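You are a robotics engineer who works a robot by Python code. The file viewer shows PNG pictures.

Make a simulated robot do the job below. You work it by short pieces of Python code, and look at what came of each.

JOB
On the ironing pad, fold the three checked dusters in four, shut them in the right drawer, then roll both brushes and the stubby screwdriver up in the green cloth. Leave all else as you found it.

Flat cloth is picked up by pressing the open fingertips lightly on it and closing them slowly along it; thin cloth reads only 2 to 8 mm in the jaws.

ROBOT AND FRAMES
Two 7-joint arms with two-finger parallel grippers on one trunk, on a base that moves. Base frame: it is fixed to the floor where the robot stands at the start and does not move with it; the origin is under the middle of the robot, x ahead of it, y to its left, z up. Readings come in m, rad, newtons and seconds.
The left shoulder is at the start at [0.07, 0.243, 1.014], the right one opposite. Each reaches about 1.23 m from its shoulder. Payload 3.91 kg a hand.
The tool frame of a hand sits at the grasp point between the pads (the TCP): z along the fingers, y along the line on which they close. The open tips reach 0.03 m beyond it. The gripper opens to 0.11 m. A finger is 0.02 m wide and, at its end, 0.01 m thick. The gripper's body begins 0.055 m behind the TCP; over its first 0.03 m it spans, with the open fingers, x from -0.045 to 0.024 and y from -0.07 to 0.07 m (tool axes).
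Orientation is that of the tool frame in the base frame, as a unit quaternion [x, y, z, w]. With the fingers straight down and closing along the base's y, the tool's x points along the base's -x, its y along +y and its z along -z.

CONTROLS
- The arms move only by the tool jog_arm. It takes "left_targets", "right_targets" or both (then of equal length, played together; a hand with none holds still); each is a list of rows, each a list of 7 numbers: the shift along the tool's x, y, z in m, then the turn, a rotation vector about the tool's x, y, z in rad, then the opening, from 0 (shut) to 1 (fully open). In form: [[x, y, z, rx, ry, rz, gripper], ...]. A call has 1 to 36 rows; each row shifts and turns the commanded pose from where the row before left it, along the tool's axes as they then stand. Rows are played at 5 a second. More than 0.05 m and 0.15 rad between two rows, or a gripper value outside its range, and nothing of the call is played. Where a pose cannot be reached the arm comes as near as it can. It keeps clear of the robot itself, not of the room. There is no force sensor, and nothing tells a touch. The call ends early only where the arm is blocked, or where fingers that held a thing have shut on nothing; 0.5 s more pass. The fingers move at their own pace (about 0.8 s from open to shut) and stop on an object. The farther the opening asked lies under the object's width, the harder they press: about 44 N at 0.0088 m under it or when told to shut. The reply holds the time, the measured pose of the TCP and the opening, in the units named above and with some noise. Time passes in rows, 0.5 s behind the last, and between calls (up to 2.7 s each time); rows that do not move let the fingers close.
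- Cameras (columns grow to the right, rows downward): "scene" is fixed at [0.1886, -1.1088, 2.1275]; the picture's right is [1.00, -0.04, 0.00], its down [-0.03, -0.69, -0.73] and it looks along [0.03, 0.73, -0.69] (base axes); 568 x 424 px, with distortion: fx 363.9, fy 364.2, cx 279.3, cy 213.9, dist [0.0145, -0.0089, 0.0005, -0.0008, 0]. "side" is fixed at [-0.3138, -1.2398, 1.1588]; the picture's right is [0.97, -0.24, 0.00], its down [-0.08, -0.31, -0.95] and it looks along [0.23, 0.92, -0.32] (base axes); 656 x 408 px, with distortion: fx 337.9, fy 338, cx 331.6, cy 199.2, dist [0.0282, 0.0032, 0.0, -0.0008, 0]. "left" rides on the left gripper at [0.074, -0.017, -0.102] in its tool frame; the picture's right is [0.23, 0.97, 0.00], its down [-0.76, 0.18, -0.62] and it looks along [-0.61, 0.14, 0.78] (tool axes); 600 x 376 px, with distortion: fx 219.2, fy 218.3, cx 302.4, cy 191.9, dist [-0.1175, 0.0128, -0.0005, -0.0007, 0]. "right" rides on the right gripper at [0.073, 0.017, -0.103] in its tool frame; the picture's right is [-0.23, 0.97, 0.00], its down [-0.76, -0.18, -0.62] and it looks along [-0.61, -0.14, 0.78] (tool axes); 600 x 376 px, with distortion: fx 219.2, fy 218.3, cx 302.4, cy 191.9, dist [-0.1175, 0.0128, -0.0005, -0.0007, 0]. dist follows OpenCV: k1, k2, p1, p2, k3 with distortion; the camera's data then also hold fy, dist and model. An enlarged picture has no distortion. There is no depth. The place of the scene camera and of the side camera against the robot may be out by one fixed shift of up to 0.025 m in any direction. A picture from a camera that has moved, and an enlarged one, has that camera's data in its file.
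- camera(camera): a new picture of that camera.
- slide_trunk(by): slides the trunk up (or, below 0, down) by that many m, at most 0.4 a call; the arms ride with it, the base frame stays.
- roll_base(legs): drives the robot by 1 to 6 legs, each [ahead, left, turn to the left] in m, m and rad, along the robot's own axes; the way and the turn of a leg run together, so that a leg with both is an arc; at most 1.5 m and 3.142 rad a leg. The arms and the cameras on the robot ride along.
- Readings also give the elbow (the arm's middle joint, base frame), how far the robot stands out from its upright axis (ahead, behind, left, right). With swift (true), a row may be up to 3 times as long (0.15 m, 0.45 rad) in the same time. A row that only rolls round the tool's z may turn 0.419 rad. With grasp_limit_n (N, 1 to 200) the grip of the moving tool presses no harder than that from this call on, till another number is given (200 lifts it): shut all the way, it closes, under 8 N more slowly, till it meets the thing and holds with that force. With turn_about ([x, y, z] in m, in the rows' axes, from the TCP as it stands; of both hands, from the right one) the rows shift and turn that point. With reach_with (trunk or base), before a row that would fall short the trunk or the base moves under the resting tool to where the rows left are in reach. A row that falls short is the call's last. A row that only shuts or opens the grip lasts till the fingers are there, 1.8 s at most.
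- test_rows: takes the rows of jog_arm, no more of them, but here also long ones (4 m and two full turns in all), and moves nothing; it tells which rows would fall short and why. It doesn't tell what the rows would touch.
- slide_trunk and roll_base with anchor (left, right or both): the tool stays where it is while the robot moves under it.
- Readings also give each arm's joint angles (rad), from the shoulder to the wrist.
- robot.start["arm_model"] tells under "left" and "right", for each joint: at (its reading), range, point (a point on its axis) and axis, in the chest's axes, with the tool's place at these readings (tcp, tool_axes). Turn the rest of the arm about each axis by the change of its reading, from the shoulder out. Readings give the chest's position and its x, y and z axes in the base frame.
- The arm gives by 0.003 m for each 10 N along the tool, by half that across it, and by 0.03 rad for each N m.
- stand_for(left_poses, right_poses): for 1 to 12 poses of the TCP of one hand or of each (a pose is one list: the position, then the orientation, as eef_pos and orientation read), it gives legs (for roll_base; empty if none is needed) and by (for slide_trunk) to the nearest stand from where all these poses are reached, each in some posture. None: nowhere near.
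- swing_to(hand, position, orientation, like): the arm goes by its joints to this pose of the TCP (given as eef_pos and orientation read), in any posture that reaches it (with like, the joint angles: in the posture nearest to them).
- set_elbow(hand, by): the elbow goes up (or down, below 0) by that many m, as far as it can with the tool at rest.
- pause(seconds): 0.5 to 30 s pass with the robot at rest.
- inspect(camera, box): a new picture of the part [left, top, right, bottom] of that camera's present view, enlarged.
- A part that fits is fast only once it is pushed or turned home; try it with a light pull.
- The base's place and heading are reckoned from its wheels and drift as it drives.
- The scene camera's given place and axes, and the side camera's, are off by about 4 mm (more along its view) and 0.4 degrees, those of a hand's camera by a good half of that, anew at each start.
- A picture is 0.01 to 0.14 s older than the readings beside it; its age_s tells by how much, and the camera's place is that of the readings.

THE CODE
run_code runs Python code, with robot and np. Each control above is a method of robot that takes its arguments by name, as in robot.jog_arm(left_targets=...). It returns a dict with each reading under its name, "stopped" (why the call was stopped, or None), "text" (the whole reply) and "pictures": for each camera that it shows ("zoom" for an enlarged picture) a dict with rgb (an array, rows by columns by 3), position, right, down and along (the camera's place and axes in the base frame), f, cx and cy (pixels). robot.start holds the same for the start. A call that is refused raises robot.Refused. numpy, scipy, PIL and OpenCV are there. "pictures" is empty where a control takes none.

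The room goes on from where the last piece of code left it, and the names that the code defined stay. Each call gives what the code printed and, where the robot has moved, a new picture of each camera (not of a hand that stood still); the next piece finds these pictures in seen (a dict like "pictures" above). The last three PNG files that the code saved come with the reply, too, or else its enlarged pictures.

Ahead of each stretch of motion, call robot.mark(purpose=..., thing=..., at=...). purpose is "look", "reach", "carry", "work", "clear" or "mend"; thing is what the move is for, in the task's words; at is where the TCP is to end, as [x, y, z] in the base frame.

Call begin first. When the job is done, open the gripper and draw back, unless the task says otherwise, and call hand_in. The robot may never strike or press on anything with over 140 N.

Request:
begin()

```text
The code runs in /workdir/runs/start0.
time: 0.0
left_eef_pos: [0.7493, 0.3227, 0.9917]
left_orientation: [0.0, 1.0, 0.001, -0.002]
left_grip_width: 0.11
left_joint angles: [1.892, 0.977, -1.656, 1.824, 1.785, -1.698, 0.852]
left_elbow: [0.387, 0.67, 1.117]
right_eef_pos: [0.6936, -0.2567, 0.9653]
right_orientation: [0.0, 1.0, -0.001, -0.001]
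right_grip_width: 0.11
right_joint angles: [1.78, 0.96, -1.538, 1.986, -1.384, 1.705, -2.101]
right_elbow: [0.403, -0.664, 1.086]
trunk travel left (down, up): [-0.459, 0.481]
robot x, y, heading: [-0.001, 0.0017, -0.001]
stands out: [0.81, 0.27, 0.76, 0.75]
chest position: [0.0092, 0.0003, 1.0135]
chest axes: [[1.0, 0.0, -0.0091], [0.0, 1.0, -0.0003], [0.0091, 0.0003, 1.0]]
at 0 s; pictures: scene, right, left, side
```

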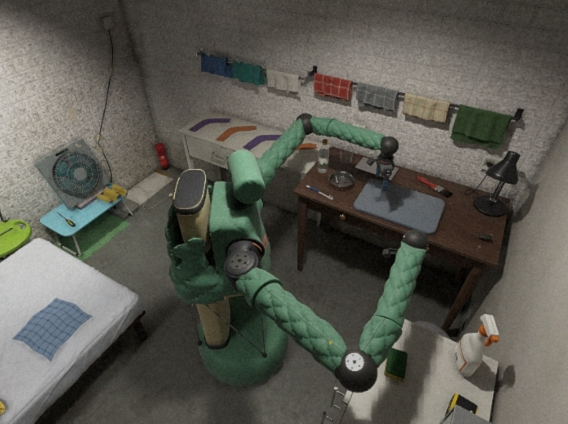

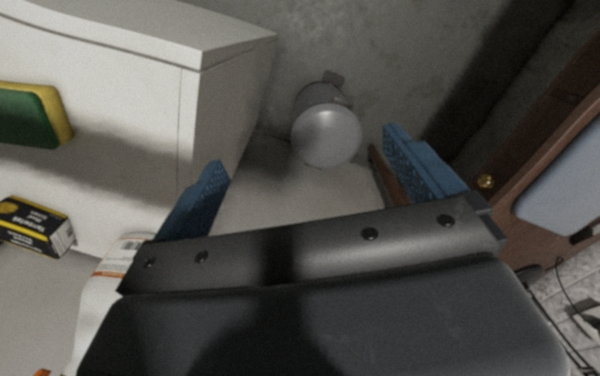

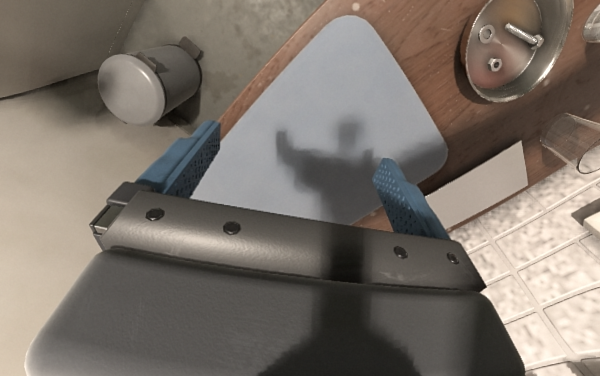

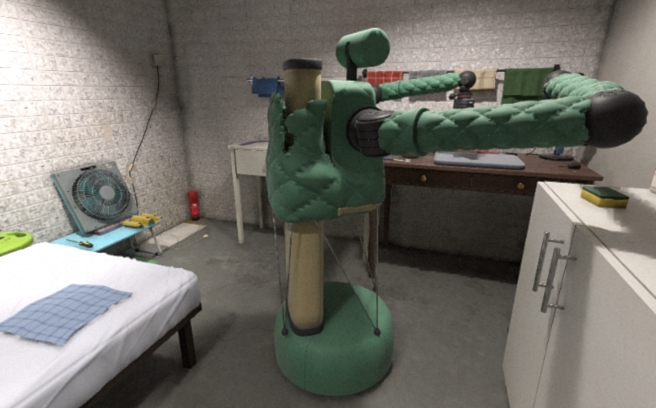

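```python
import numpy as np, cv2, json
from PIL import Image
print(robot.start.keys())
print(robot.start['arm_model'])
for k,v in robot.start['pictures'].items():
    print(k,{a:(b if a!='rgb' else b.shape) for a,b in v.items()})
r=robot.inspect(camera='scene',box=[290,125,530,285])
print(r['text'])
print({a:(b if a!='rgb' else b.shape) for a,b in r['pictures']['zoom'].items()})
r=robot.inspect(camera='scene',box=[300,55,530,165])
r=robot.inspect(camera='side',box=[350,50,620,230])
```

```text
dict_keys(['stopped', 'text', 'time', 'left_eef_pos', 'left_orientation', 'left_grip_width', 'left_joint angles', 'left_elbow', 'right_eef_pos', 'right_orientation', 'right_grip_width', 'right_joint angles', 'right_elbow', 'trunk travel left (down, up)', 'robot x, y, heading', 'stands out', 'chest position', 'chest axes', 'pictures', 'arm_model'])
{'left': {'at': [1.89264, 0.97791, -1.65702, 1.82422, 1.78477, -1.69751, 0.85259], 'range': [[-1.15192, 2.96706], [-0.40143, 2.56563], [-2.56563, 2.56563], [0.03491, 2.51327], [-2.86234, 2.86234], [-2.00713, 2.00713], [-3.00197, 3.00197]], 'point': [[0.0608, 0.1556, 0.0013], [0.0608, 0.2422, 0.0014], [0.1465, 0.3768, 0.0308], [0.3766, 0.6701, 0.1066], [0.5071, 0.5754, 0.1365], [0.7281, 0.3219, 0.1824], [0.729, 0.322, 0.1274]], 'axis': [[0.0, -1.0, -0.0003], [-0.3249, -0.0002, 0.9458], [-0.5284, -0.8293, -0.1817], [0.2562, 0.0483, -0.9654], [-0.6511, 0.7468, -0.1354], [-0.7526, -0.6584, -0.0127], [-0.0156, -0.0016, 0.9999]], 'slides': [False, False, False, False, False, False, False], 'tcp': [0.7311, 0.3222, -0.0076], 'tool_axes': [[-0.9999, -0.0005, -0.0156], [-0.0005, 1.0, 0.0016], [0.0156, 0.0016, -0.9999]]}, 'right': {'at': [1.78076, 0.96028, -1.53764, 1.98618, -1.38335, 1.70571, -2.10103], 'range': [[-1.15192, 2.96706], [-0.40143, 2.56563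], [-2.56563, 2.56563], [0.03491, 2.51327], [-2.86234, 2.86234], [-2.00713, 2.00713], [-3.00197, 3.00197]], 'point': [[0.0608, -0.1561, 0.0013], [0.0608, -0.2428, 0.0012], [0.1515, -0.3757, 0.0214], [0.3928, -0.6646, 0.0763], [0.5034, -0.5473, 0.1064], [0.6728, -0.2571, 0.1547], [0.6737, -0.2572, 0.0997]], 'axis': [[0.0, -1.0, -0.0003], [0.2172, 0.0002, -0.9761], [0.5596, -0.8194, 0.1243], [-0.2437, -0.0193, 0.9697], [0.499, 0.8548, 0.1424], [-0.8625, 0.5059, -0.0144], [0.0165, -0.0005, -0.9999]], 'slides': [False, False, False, False, False, False, False], 'tcp': [0.6759, -0.2572, -0.0352], 'tool_axes': [[-0.9999, 0.0002, -0.0165], [0.0002, 1.0, -0.0005], [0.0165, -0.0005, -0.9999]]}}
scene {'position': array([ 0.1886, -1.1088,  2.1275]), 'right': array([ 0.9993, -0.0376,  0.    ]), 'down': array([-0.0258, -0.6871, -0.7261]), 'along': array([ 0.0273,  0.7256, -0.6875]), 'f': 363.9, 'cx': 279.3, 'cy': 213.9, 'fy': 364.2, 'dist': array([ 0.0145, -0.0089,  0.0005, -0.0008,  0.    ]), 'model': 'radial', 'age_s': 0.046, 'rgb': (424, 568, 3)}
right {'position': array([ 0.6218, -0.2398,  1.0681]), 'right': array([ 2.291e-01,  9.734e-01, -8.000e-04]), 'down': array([ 0.7627, -0.179 ,  0.6215]), 'along': array([ 0.6049, -0.143 , -0.7834]), 'f': 219.2, 'cx': 302.4, 'cy': 191.9, 'fy': 218.3, 'dist': array([-0.1175,  0.0128, -0.0005, -0.0007,  0.    ]), 'model': 'radial', 'age_s': 0.035, 'rgb': (376, 600, 3)}
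left {'position': array([0.6748, 0.3065, 1.0941]), 'right': array([-0.2263,  0.974 ,  0.0021]), 'down': array([0.7637, 0.1761, 0.6212]), 'along': array([ 0.6047,  0.1422, -0.7837]), 'f': 219.2, 'cx': 302.4, 'cy': 191.9, 'fy': 218.3, 'dist': array([-0.1175,  0.0128, -0.0005, -0.0007,  0.    ]), 'model': 'radial', 'age_s': 0.028, 'rgb': (376, 600, 3)}
side {'position': array([-0.3138, -1.2398,  1.1588]), 'right': array([ 0.9708, -0.2398,  0.    ]), 'down': array([-0.0759, -0.3071, -0.9486]), 'along': array([ 0.2275,  0.921 , -0.3164]), 'f': 337.9, 'cx': 331.6, 'cy': 199.2, 'fy': 338.0, 'dist': array([ 0.0282,  0.0032,  0.    , -0.0008,  0.    ]), 'model': 'radial', 'age_s': 0.049, 'rgb': (408, 656, 3)}
2.37 times; it has an f, cx and cy of its own
{'position': array([ 0.1886, -1.1088,  2.1275]), 'right': array([ 0.9993, -0.0376,  0.    ]), 'down': array([-0.0258, -0.6871, -0.7261]), 'along': array([ 0.0273,  0.7256, -0.6875]), 'f': 864.0, 'cx': -25.5, 'cy': 231.6, 'age_s': 0.046, 'rgb': (421, 568, 3)}
at 0 s; pictures: 002_zoom.png, 003_zoom.png, 004_zoom.png
```

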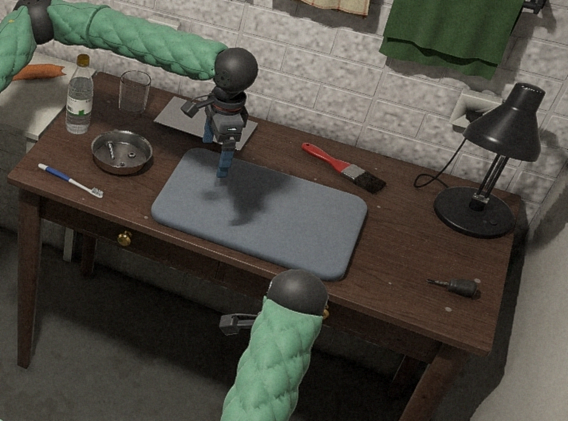

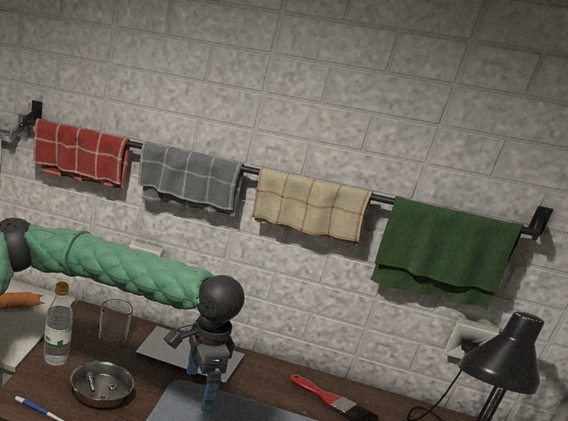

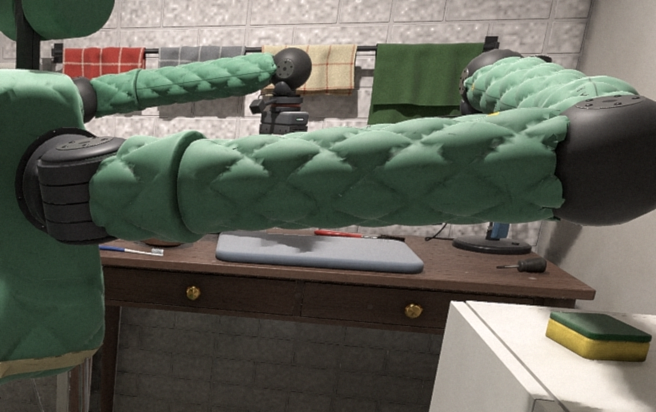

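```python
r=robot.inspect(camera='scene',box=[185,40,325,110])
r=robot.inspect(camera='scene',box=[0,280,120,380])
r=robot.inspect(camera='scene',box=[170,100,330,200])
```

```text
at 0 s; pictures: 005_zoom.png, 006_zoom.png, 007_zoom.png
```

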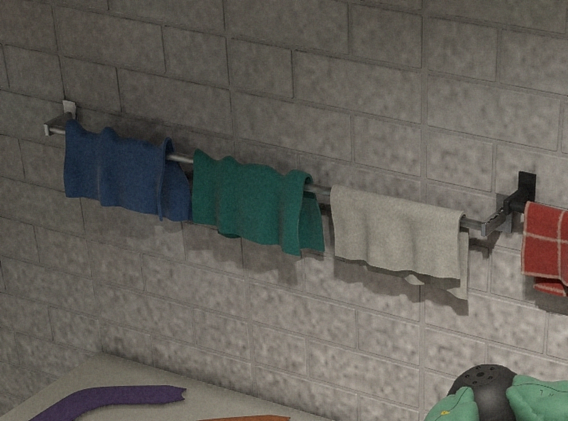

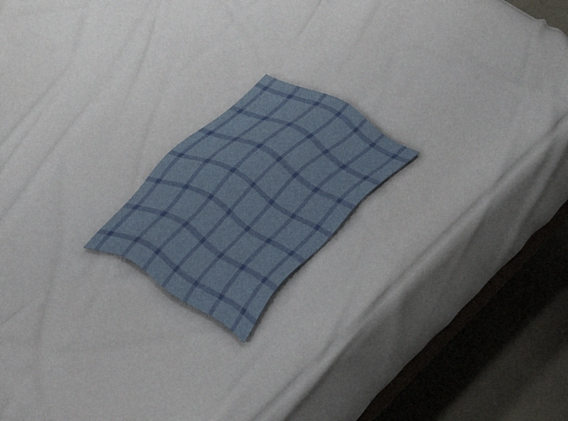

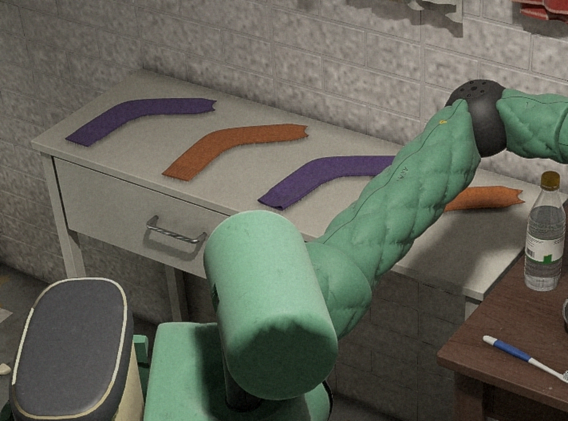

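```python
r=robot.inspect(camera='scene',box=[305,60,405,135])
r=robot.inspect(camera='scene',box=[395,80,530,160])
r=robot.inspect(camera='scene',box=[410,150,520,260])
```

```text
at 0 s; pictures: 008_zoom.png, 009_zoom.png, 010_zoom.png
```

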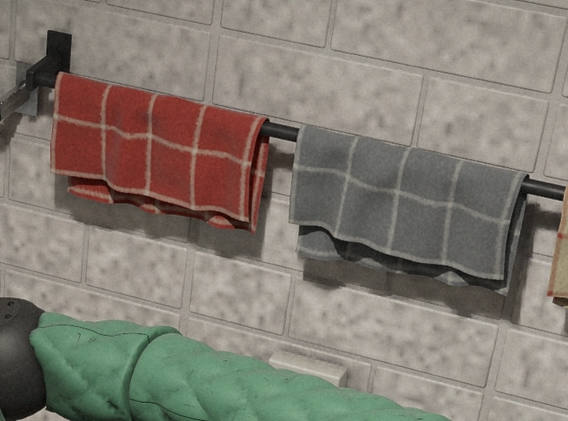

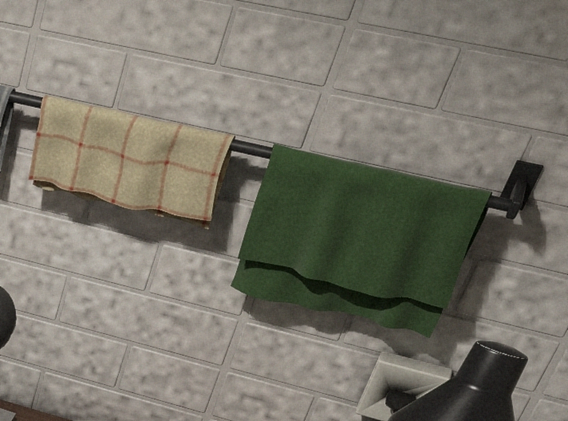

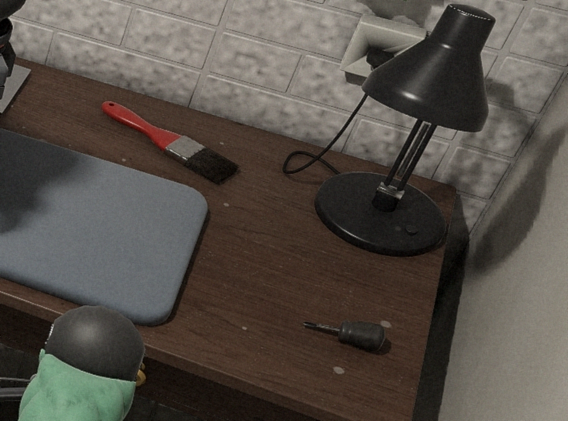

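```python
from scipy.spatial.transform import Rotation as Rot
np.set_printoptions(precision=4,suppress=True,linewidth=150)
def ray(p,u,v):
    fx=p['f']; fy=p.get('fy',fx)
    K=np.array([[fx,0,p['cx']],[0,fy,p['cy']],[0,0,1.]])
    d=np.array(p.get('dist',np.zeros(5)),float)
    pt=cv2.undistortPointsIter(np.array([[[u,v]]],float),K,d,None,None,(3,100,1e-10))[0,0]
    w=pt[0]*np.array(p['right'])+pt[1]*np.array(p['down'])+np.array(p['along'])
    return np.array(p['position'],float),w/np.linalg.norm(w)
def onz(p,u,v,z):
    o,d=ray(p,u,v); return o+d*(z-o[2])/d[2]
def onplane(p,u,v,q,n):
    o,d=ray(p,u,v); n=np.array(n); return o+d*np.dot(np.array(q)-o,n)/np.dot(d,n)
def tri(*obs):
    A=np.zeros((3,3));b=np.zeros(3);R=[]
    for p,u,v in obs:
        o,d=ray(p,u,v);M=np.eye(3)-np.outer(d,d);A+=M;b+=M@o;R.append((o,M))
    x=np.linalg.solve(A,b)
    return x,[round(float(np.linalg.norm(M@(x-o))),4) for o,M in R]
def proj(p,X):
    X=np.atleast_2d(np.array(X,float))-np.array(p['position'])
    c=np.stack([X@np.array(p['right']),X@np.array(p['down']),X@np.array(p['along'])],1)
    fx=p['f']; fy=p.get('fy',fx)
    K=np.array([[fx,0,p['cx']],[0,fy,p['cy']],[0,0,1.]])
    d=np.array(p.get('dist',np.zeros(5)),float)
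    uv,_=cv2.projectPoints(c,np.zeros(3),np.zeros(3),K,d)
    return uv[:,0,:]
def zoom(cam,box):
    return robot.inspect(camera=cam,box=[int(b) for b in box])['pictures']['zoom']
def save(p,name,scale=1,gain=1.0,grid=0):
    im=p['rgb'] if isinstance(p,dict) else p
    im=np.clip(255*(im/255.)**(1/gain),0,255).astype(np.uint8)
    if scale!=1: im=cv2.resize(im,None,fx=scale,fy=scale,interpolation=cv2.INTER_CUBIC)
    im=np.ascontiguousarray(im)
    if grid:
        h,w=im.shape[:2]
        for x in range(0,int(w/scale),grid):
            X=int((x+.5)*scale); cv2.line(im,(X,0),(X,8),(255,255,0),1); cv2.putText(im,str(x),(X+2,18),0,0.35,(255,255,0),1)
            for y in range(0,int(h/scale),grid):
                cv2.circle(im,(X,int((y+.5)*scale)),1,(0,255,255),-1)
        for y in range(0,int(h/scale),grid):
            Y=int((y+.5)*scale); cv2.line(im,(0,Y),(8,Y),(255,255,0),1); cv2.putText(im,str(y),(10,Y+4),0,0.35,(255,255,0),1)
    Image.fromarray(im).save(name)
S0=robot.start['pictures']
A1=zoom('scene',[285,135,425,240]); A2=zoom('scene',[390,170,530,275]); B1=zoom('side',[375,130,515,217]); B2=zoom('side',[480,130,620,217])
save(A1,'a1.png',2,1.4,50); save(A2,'a2.png',2,1.4,50)
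save(np.vstack([B1['rgb'],B2['rgb']]),'b.png',1.5,1.3,50); print(B1['rgb'].shape)
```

```text
(412, 656, 3)
at 0 s; pictures: a1.png, a2.png, b.png
```

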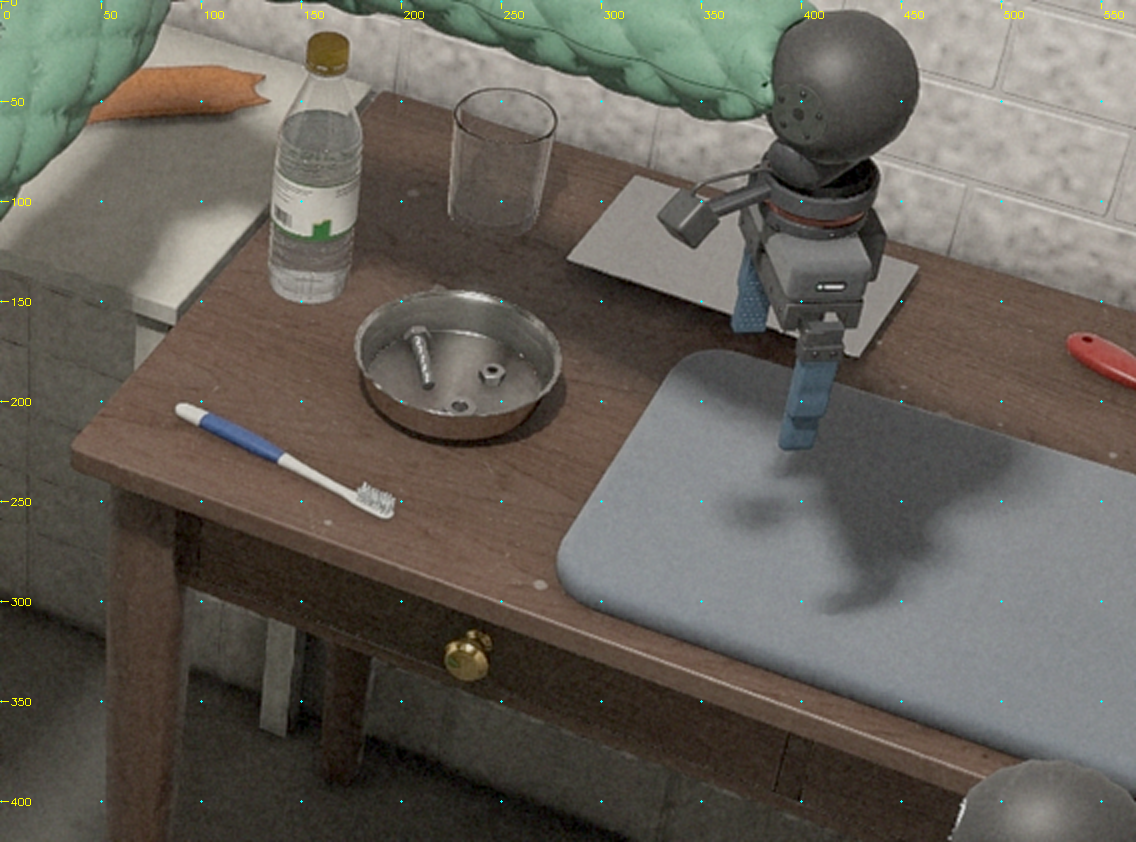

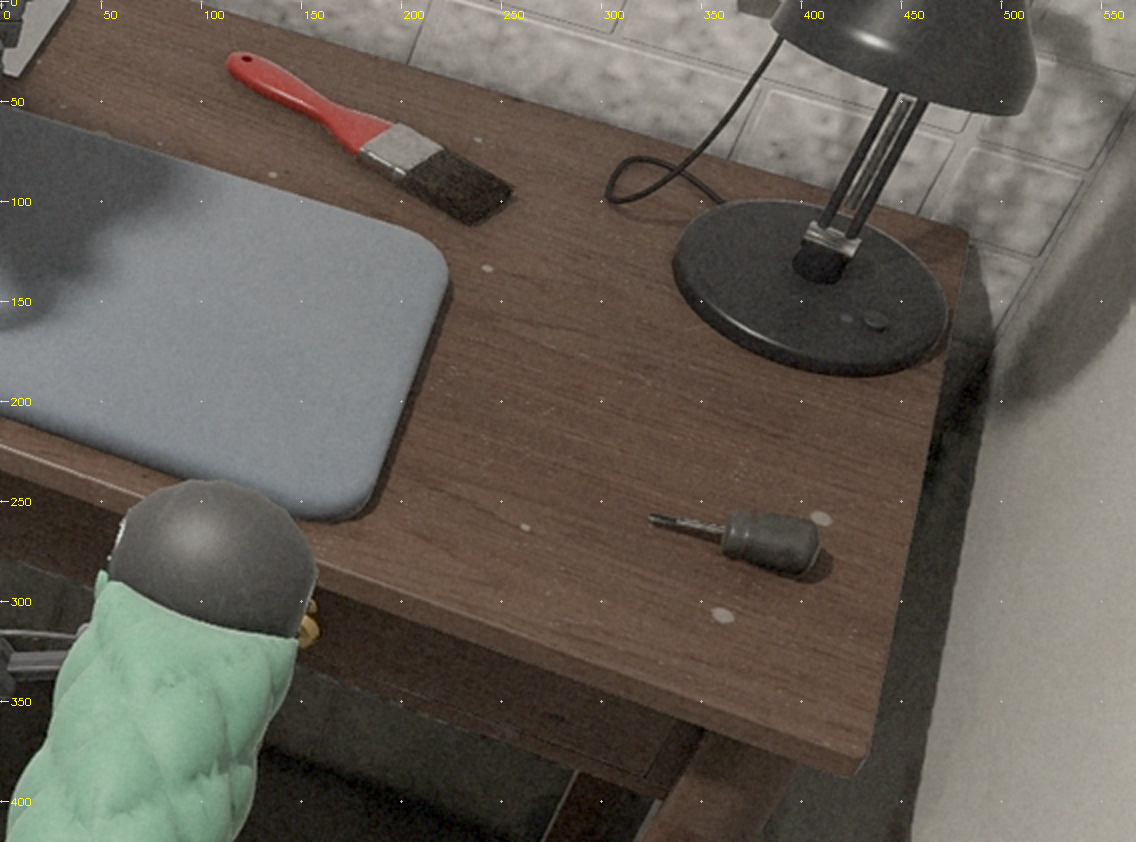

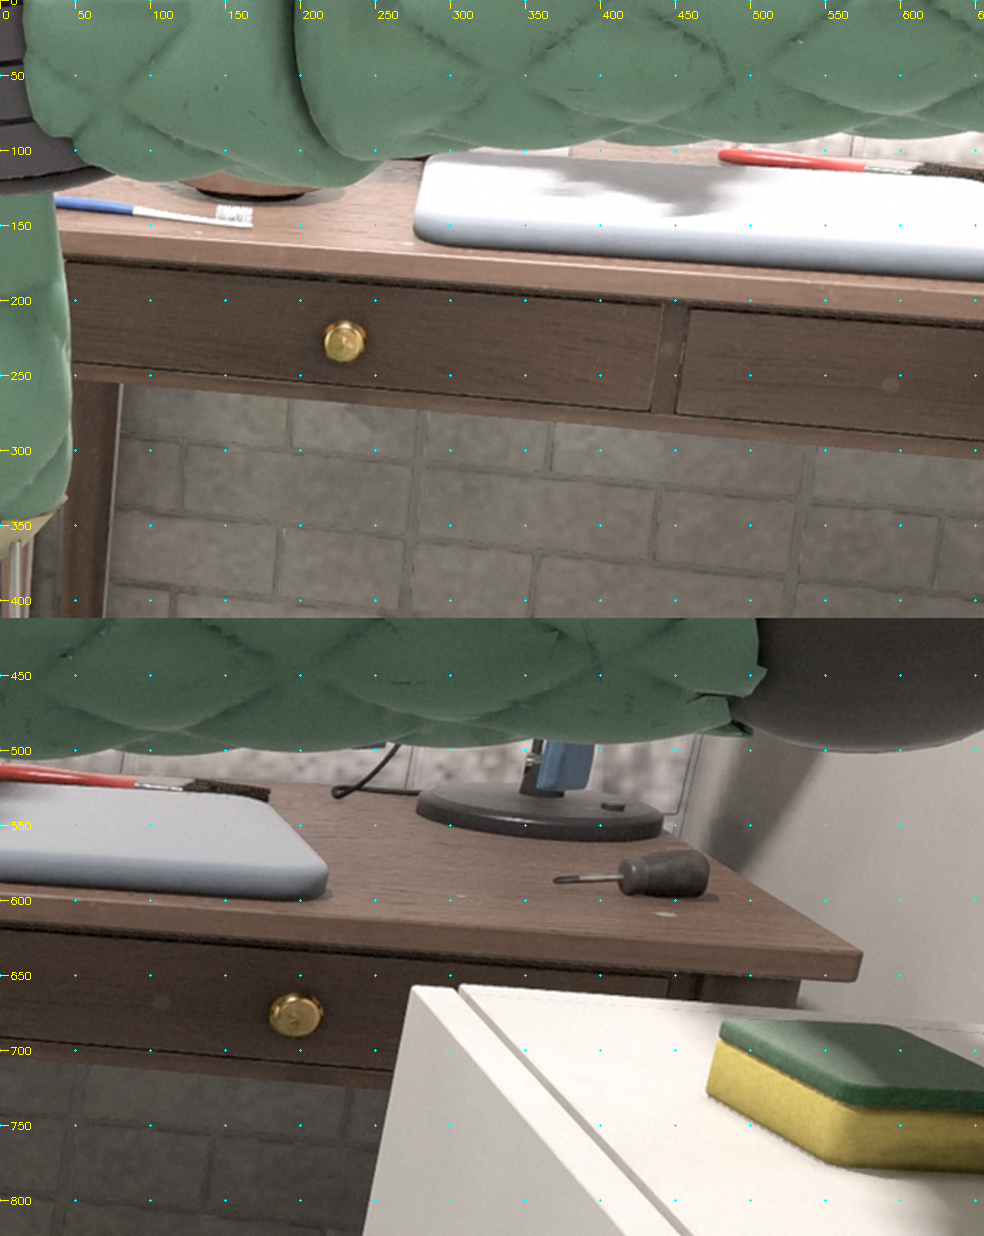

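```python
def B2p(u,v): return (B2,u,v-412)
print('left knob',tri((A1,233,330),(B1,229.5,228)))
print('tooth head',tri((A1,195,257),(B1,167,150)))
print('tooth blue end',tri((A1,139,229),(B1,89,141)))
print('desk FR corner top',tri((A2,431,378),B2p(573,635)))
print('screw tip',tri((A2,325,259),B2p(369,587)))
print('screw neck',tri((A2,362,265),B2p(413,585)))
print('brush handle end',tri((A2,113,31),(B1,479,103)))
print('spot',tri((A2,361,307),B2p(444,609)))
print('lamp switch',tri((A2,437,159),B2p(408.5,536)))
print('drawer L top right',tri((A1,394,367),(B1,442,203)), 'bot',tri((A1,387,395),(B1,434,273)))
C1=zoom('side',[355,55,465,123]); C2=zoom('side',[460,50,580,124]); D1=zoom('scene',[305,60,405,135]); D2=zoom('scene',[395,80,530,160])
save(np.vstack([C1['rgb'],C2['rgb']]),'c.png',1.5,1.2,50); print(C1['rgb'].shape)
save(D1,'d1.png',2,1.2,50); save(D2,'d2.png',2,1.2,50)
```

```text
left knob (array([0.604 , 0.3759, 0.6822]), [0.0013, 0.0013])
tooth head (array([0.5516, 0.4433, 0.7628]), [0.0007, 0.0007])
tooth blue end (array([0.4793, 0.5045, 0.765 ]), [0.0, 0.0])
desk FR corner top (array([ 1.2675, -0.0495,  0.7553]), [0.0004, 0.0004])
screw tip (array([1.2159, 0.139 , 0.764 ]), [0.0002, 0.0002])
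screw neck (array([1.2559, 0.1232, 0.7677]), [0.0006, 0.0006])
brush handle end (array([1.0935, 0.6169, 0.7639]), [0.0014, 0.0014])
spot (array([1.2318, 0.0619, 0.7573]), [0.0011, 0.0011])
lamp switch (array([1.4353, 0.3012, 0.7789]), [0.0023, 0.0023])
drawer L top right (array([0.7928, 0.2506, 0.7298]), [0.0043, 0.0043]) bot (array([0.8102, 0.2784, 0.6418]), [0.0004, 0.0004])
(412, 656, 3)
at 0 s; pictures: c.png, d1.png, d2.png
```

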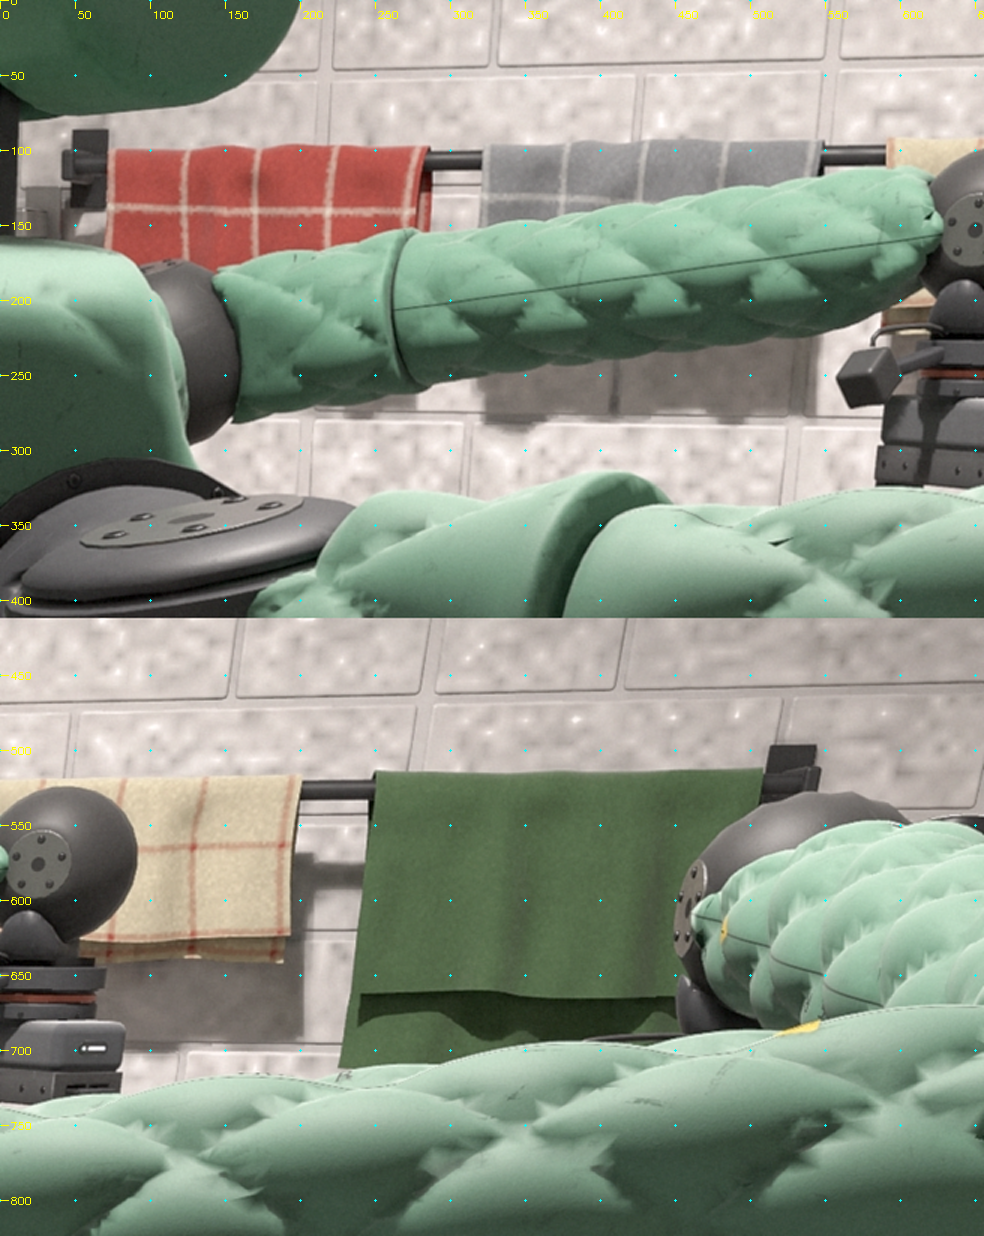

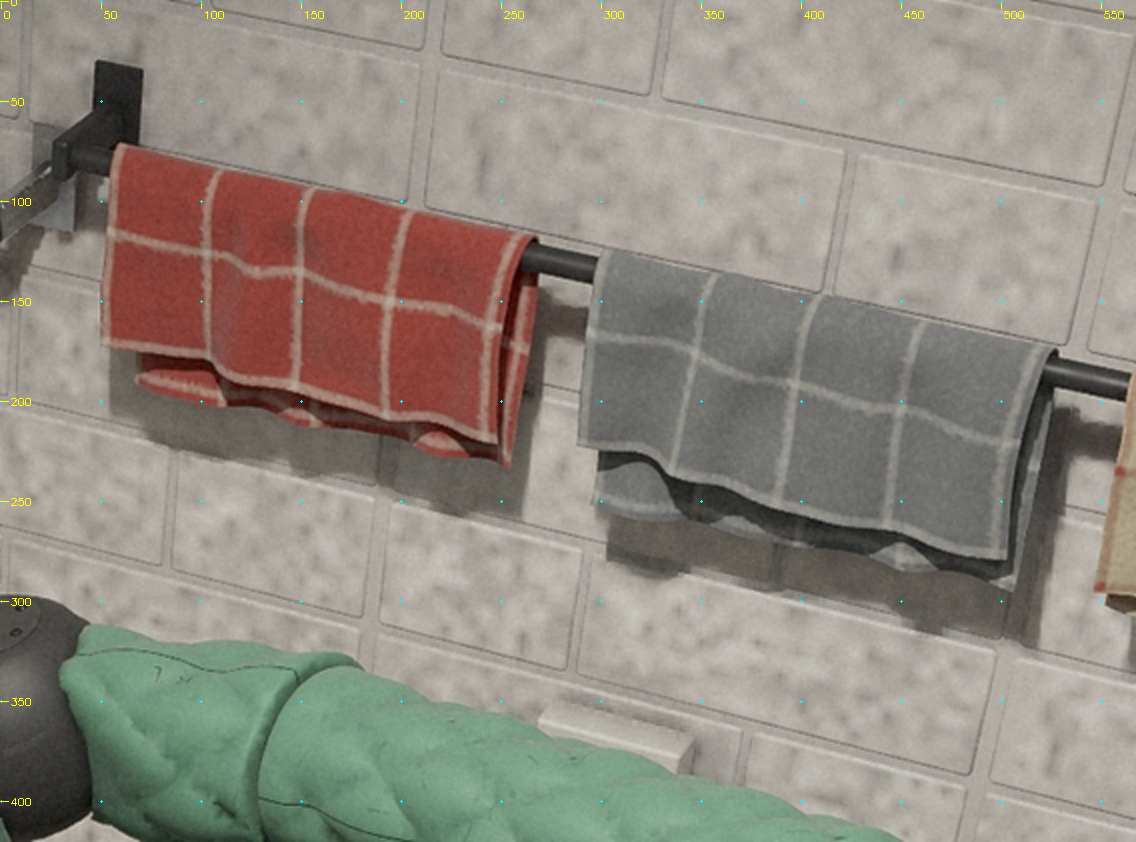

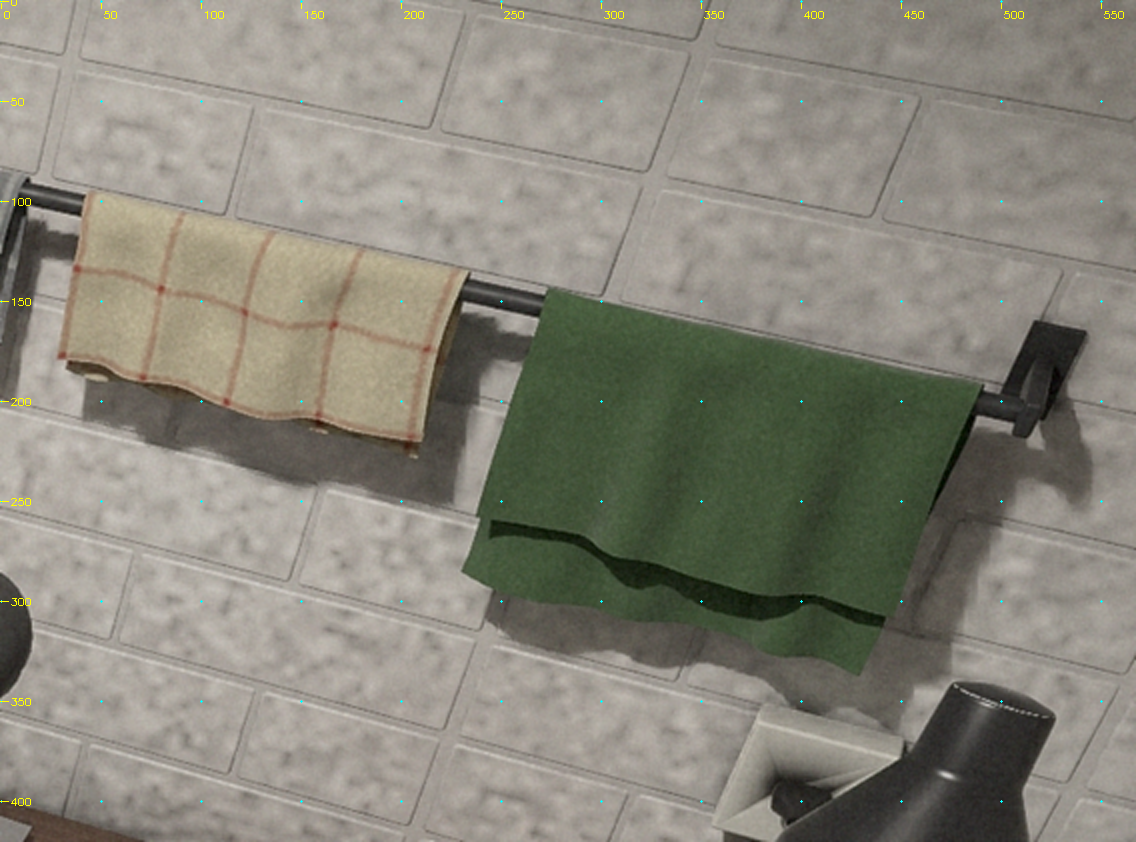

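```python
def C2p(u,v): return (C2,u,v-412)
pts={}
pts['plateL topleft']=tri((D1,47,30),(C1,48,86))
pts['plateL topright']=tri((D1,71,34),(C1,72,86))
pts['red cross1']=tri((D1,103,126),(C1,123,138))
pts['red cross2']=tri((D1,149,135),(C1,170,140))
pts['red cross3']=tri((D1,194,150),(C1,220,140))
pts['red cross4']=tri((D1,245,163),(C1,273,140))
pts['rail at grey L']=tri((D1,296,133),(C1,321,105))
pts['rail at beige L']=tri((D2,41,102),(C1,591,103))
pts['rail at green L']=tri((D2,270,151),C2p(247,526))
pts['beige cross3']=tri((D2,166,162),C2p(128,565))
pts['beige cross4']=tri((D2,213,174),C2p(188,563))
pts['beige BR']=tri((D2,210,220),C2p(193,623))
pts['beige b3']=tri((D2,159,207),C2p(127,625))
pts['beige back BR']=tri((D2,208,228),C2p(188,641))
pts['green BL']=tri((D2,238,258),C2p(240,661))
pts['green back BL']=tri((D2,231,285),C2p(226,711))
pts['green TR']=tri((D2,490,192),C2p(508,512))
pts['plateR topleft']=tri((D2,518,160),C2p(514,496))
pts['plateR topright']=tri((D2,543,165),C2p(544,496))
for k,v in pts.items(): print(k,v)
zt=0.756
for n,(p,u,v) in dict(FL=(A1,35,223),BL=(A1,189,46),BR=(A2,484,116),FR=(A2,431,378)).items(): print(n,onz(p,u,v,zt))
```

```text
plateL topleft (array([0.476 , 1.0848, 1.2681]), [0.0032, 0.0032])
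plateL topright (array([0.5005, 1.0735, 1.2679]), [0.0032, 0.0032])
red cross1 (array([0.5266, 0.974 , 1.2106]), [0.0027, 0.0027])
red cross2 (array([0.5729, 0.9541, 1.2085]), [0.0032, 0.0032])
red cross3 (array([0.6147, 0.9167, 1.2082]), [0.0037, 0.0037])
red cross4 (array([0.6621, 0.8854, 1.2077]), [0.0036, 0.0036])
rail at grey L (array([0.708 , 0.8733, 1.2431]), [0.0048, 0.0048])
rail at beige L (array([0.9394, 0.7325, 1.2421]), [0.0052, 0.0052])
rail at green L (array([1.179 , 0.5914, 1.2422]), [0.0046, 0.0046])
beige cross3 (array([1.0798, 0.643 , 1.2035]), [0.0037, 0.0037])
beige cross4 (array([1.1258, 0.6068, 1.2051]), [0.004, 0.004])
beige BR (array([1.1395, 0.6023, 1.1441]), [0.0037, 0.0037])
beige b3 (array([1.0883, 0.642 , 1.1417]), [0.0033, 0.0033])
beige back BR (array([1.1475, 0.6157, 1.1253]), [0.0033, 0.0033])
green BL (array([1.1774, 0.5708, 1.1062]), [0.0057, 0.0057])
green back BL (array([1.1938, 0.5968, 1.0522]), [0.0032, 0.0032])
green TR (array([1.3817, 0.463 , 1.2525]), [0.0048, 0.0048])
plateR topleft (array([1.4279, 0.5048, 1.2702]), [0.0043, 0.0043])
plateR topright (array([1.4512, 0.4914, 1.27  ]), [0.005, 0.005])
FL [0.3307 0.5344 0.756 ]
BL [0.6222 0.9923 0.756 ]
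BR [1.5652 0.4137 0.756 ]
FR [ 1.2668 -0.0497  0.756 ]
at 0 s; pictures: none, as the robot has not moved
```

```python
TH=np.radians(58.03); O=np.array([0.7988,0.2424,0])
RD=Rot.from_euler('z',TH).as_matrix()
def toD(x): return (np.array(x)-O)@RD
def toB(x): return np.array(x)@RD.T+O
for k,v in pts.items(): print(k,toD(v[0]))
sc=S0['scene']; sd=S0['side']; L0=S0['left']; R0=S0['right']
print('pad', [toD(onz(p,u,v,0.772)) for p,u,v in [(A1,279,282),(A1,336,187),(A1,370,176),(A1,300,302),(A2,224,142),(A2,185,248),(A2,150,255),(A2,200,113)]])
E1=zoom('scene',[340,290,520,424]); E2=zoom('side',[490,150,656,408]); E3=zoom('scene',[460,135,540,225])
save(E1,'e1.png',1.5,1.2,50); save(E2,'e2.png',2,1.2,50); save(E3,'e3.png',2,1.5,50)
```

```text
plateL topleft [0.5437 0.7199 1.2681]
plateL topright [0.5471 0.6931 1.2679]
red cross1 [0.4765 0.6183 1.2106]
red cross2 [0.4842 0.5685 1.2085]
red cross3 [0.4745 0.5132 1.2082]
red cross4 [0.4731 0.4564 1.2077]
rail at grey L [0.4871 0.4111 1.2431]
rail at beige L [0.4902 0.1402 1.2421]
rail at green L [ 0.4974 -0.1378  1.2422]
beige cross3 [ 0.4886 -0.0263  1.2035]
beige cross4 [ 0.4822 -0.0845  1.2051]
beige BR [ 0.4856 -0.0984  1.1441]
beige b3 [ 0.4923 -0.034   1.1417]
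beige back BR [ 0.5013 -0.0982  1.1253]
green BL [ 0.4791 -0.1473  1.1062]
green back BL [ 0.5098 -0.1475  1.0522]
green TR [ 0.4958 -0.3777  1.2525]
plateR topleft [ 0.5557 -0.3947  1.2702]
plateR topright [ 0.5566 -0.4216  1.27  ]
pad [array([0.0384, 0.1897, 0.772 ]), array([0.2792, 0.1938, 0.772 ]), array([0.3299, 0.1586, 0.772 ]), array([0.0144, 0.1499, 0.772 ]), array([ 0.289 , -0.2488,  0.772 ]), array([ 0.0551, -0.2482,  0.772 ]), array([ 0.0203, -0.2123,  0.772 ]), array([ 0.3351, -0.2065,  0.772 ])]
at 0 s; pictures: e1.png, e2.png, e3.png
```

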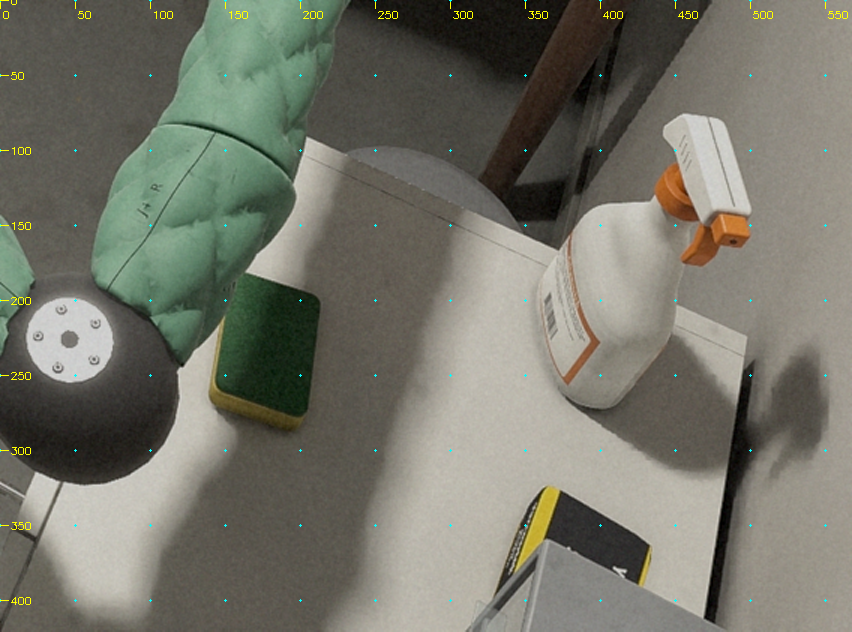

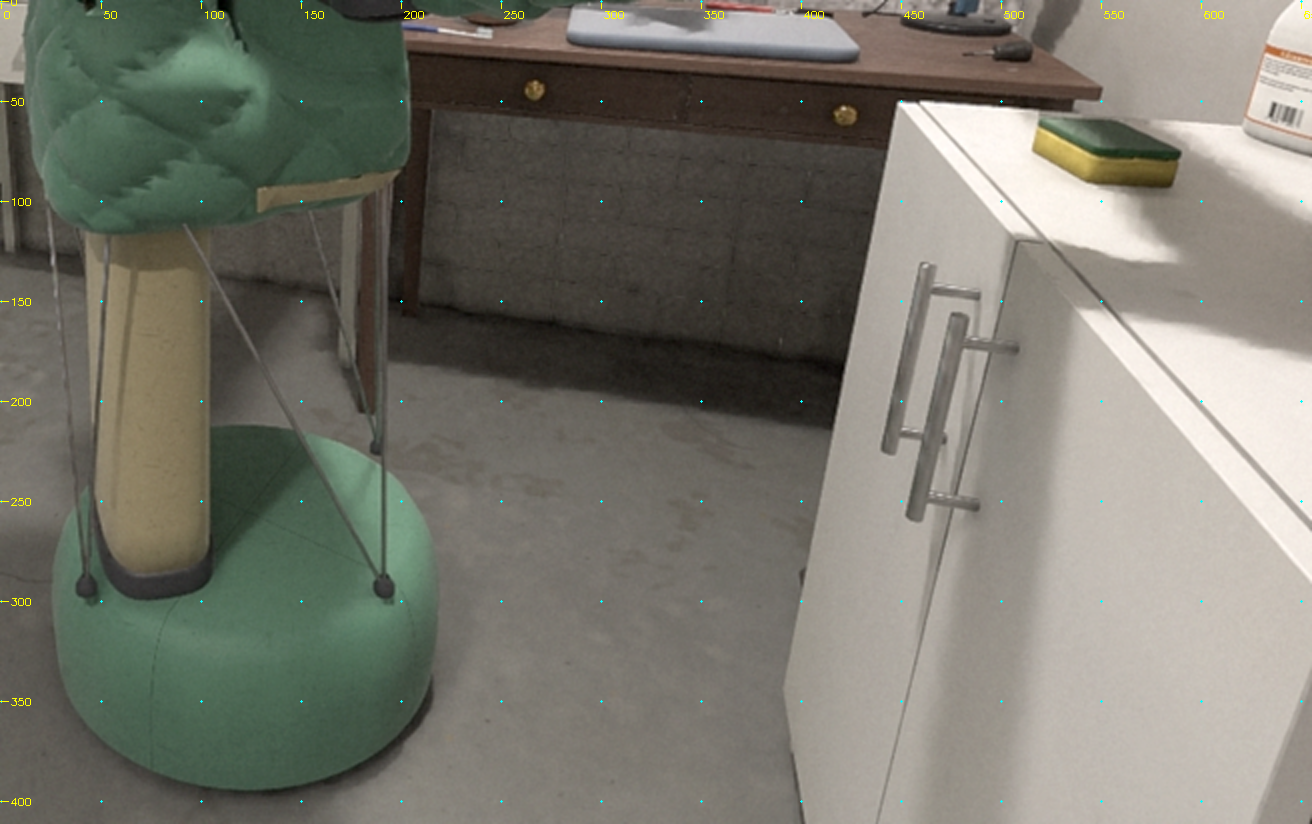

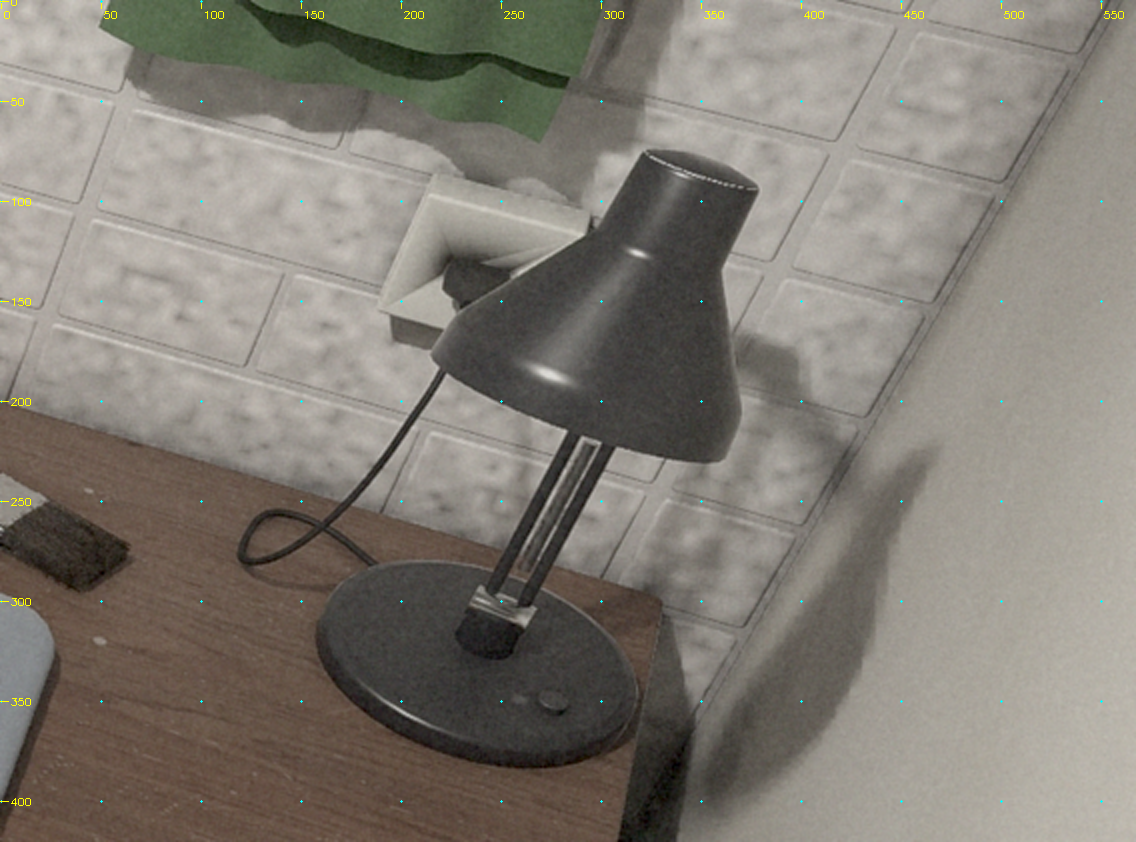

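```python
x=tri((E1,213,199),(E2,567,58)); print('sponge back corner',toD(x[0]),x[1])
x=tri((E1,143,258),(E2,541,73)); print('sponge',toD(x[0]),x[1])
zc=0.85
for zc in (0.85,0.9):
    print(zc,'side corner',toD(onz(E2,449,51,zc)),toD(onz(E2,507,119,zc)),toD(onz(E2,656,300,zc)))
    print('scene',toD(onz(E1,203,92,zc)),toD(onz(E1,498,225,zc)),toD(onz(E1,473,412,zc)),toD(onz(E1,0,385,zc)),'spray',toD(onz(E1,398,245,zc)))
print('floor corner',toD(onz(E2,393,345,0.08)))
print('robot',toD([0,0,0]))
print('wall corner',toD(onplane(E3,370,312,toB([0.56,0,0]),RD[:,0])))
print('lamp base',toD(onz(E3,238,327,0.775)))
for aa in (0.2,0.25,0.3,0.35): print(aa,'lamp top',toD(onplane(E3,350,85,toB([aa,0,0]),RD[:,0])),toD(onplane(E3,215,177,toB([aa,0,0]),RD[:,0])))
print('bottle',toD(onz(A1,155,135,0.756)),'top',toD(onplane(A1,164,20,onz(A1,155,135,0.756),RD[:,0])),'glass',toD(onz(A1,246,101,0.756)),'bowl',toD(onz(A1,229,192,0.76)))
print('card',[toD(onz(A1,u,v,0.757)) for u,v in [(283,129),(317,88),(459,134),(429,178)]])
print('knobL',toD([0.604 , 0.3759, 0.6822]),'knobR',toD(onplane(B2,197,676-412,[0.604 , 0.3759, 0.6822],RD[:,0])))
save(L0,'l0.png',2,1,50); save(R0,'r0.png',2,1.3,50)
```

```text
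sponge back corner [-0.732  -0.2956  0.8928] [0.0036, 0.0036]
sponge [-0.8247 -0.2393  0.8839] [0.0071, 0.0071]
0.85 side corner [-0.5721 -0.1574  0.85  ] [-0.9652 -0.1511  0.85  ] [-1.3672 -0.1406  0.85  ]
scene [-0.5739 -0.247   0.85  ] [-0.5743 -0.5844  0.85  ] [-0.7959 -0.5855  0.85  ] [-1.0104 -0.1605  0.85  ] spray [-0.6546 -0.49    0.85  ]
0.9 side corner [-0.7784 -0.1061  0.9   ] [-1.1079 -0.1009  0.9   ] [-1.4448 -0.0921  0.9   ]
scene [-0.6089 -0.245   0.9   ] [-0.6093 -0.5692  0.9   ] [-0.8223 -0.5704  0.9   ] [-1.0283 -0.162   0.9   ] spray [-0.6865 -0.4786  0.9   ]
floor corner [-0.5815 -0.1599  0.08  ]
robot [-0.6286  0.5493  0.    ]
wall corner [ 0.56   -0.6054  0.7487]
lamp base [ 0.4141 -0.4644  0.775 ]
0.2 lamp top [ 0.2    -0.4212  1.2262] [ 0.2    -0.3519  1.0936]
0.25 lamp top [ 0.25   -0.4279  1.1992] [ 0.25   -0.3565  1.0626]
0.3 lamp top [ 0.3    -0.4345  1.1722] [ 0.3    -0.3611  1.0317]
0.35 lamp top [ 0.35   -0.4412  1.1452] [ 0.35   -0.3657  1.0007]
bottle [0.2837 0.4903 0.756 ] top [0.2837 0.4944 0.9634] glass [0.4407 0.4014 0.756 ] bowl [0.2036 0.332  0.76  ]
card [array([0.3973, 0.3212, 0.757 ]), array([0.5311, 0.3143, 0.757 ]), array([0.5223, 0.0764, 0.757 ]), array([0.3896, 0.0834, 0.757 ])]
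knobL [0.0101 0.2359 0.6822] knobR [ 0.0101 -0.2334  0.6817]
at 0 s; pictures: l0.png, r0.png
```

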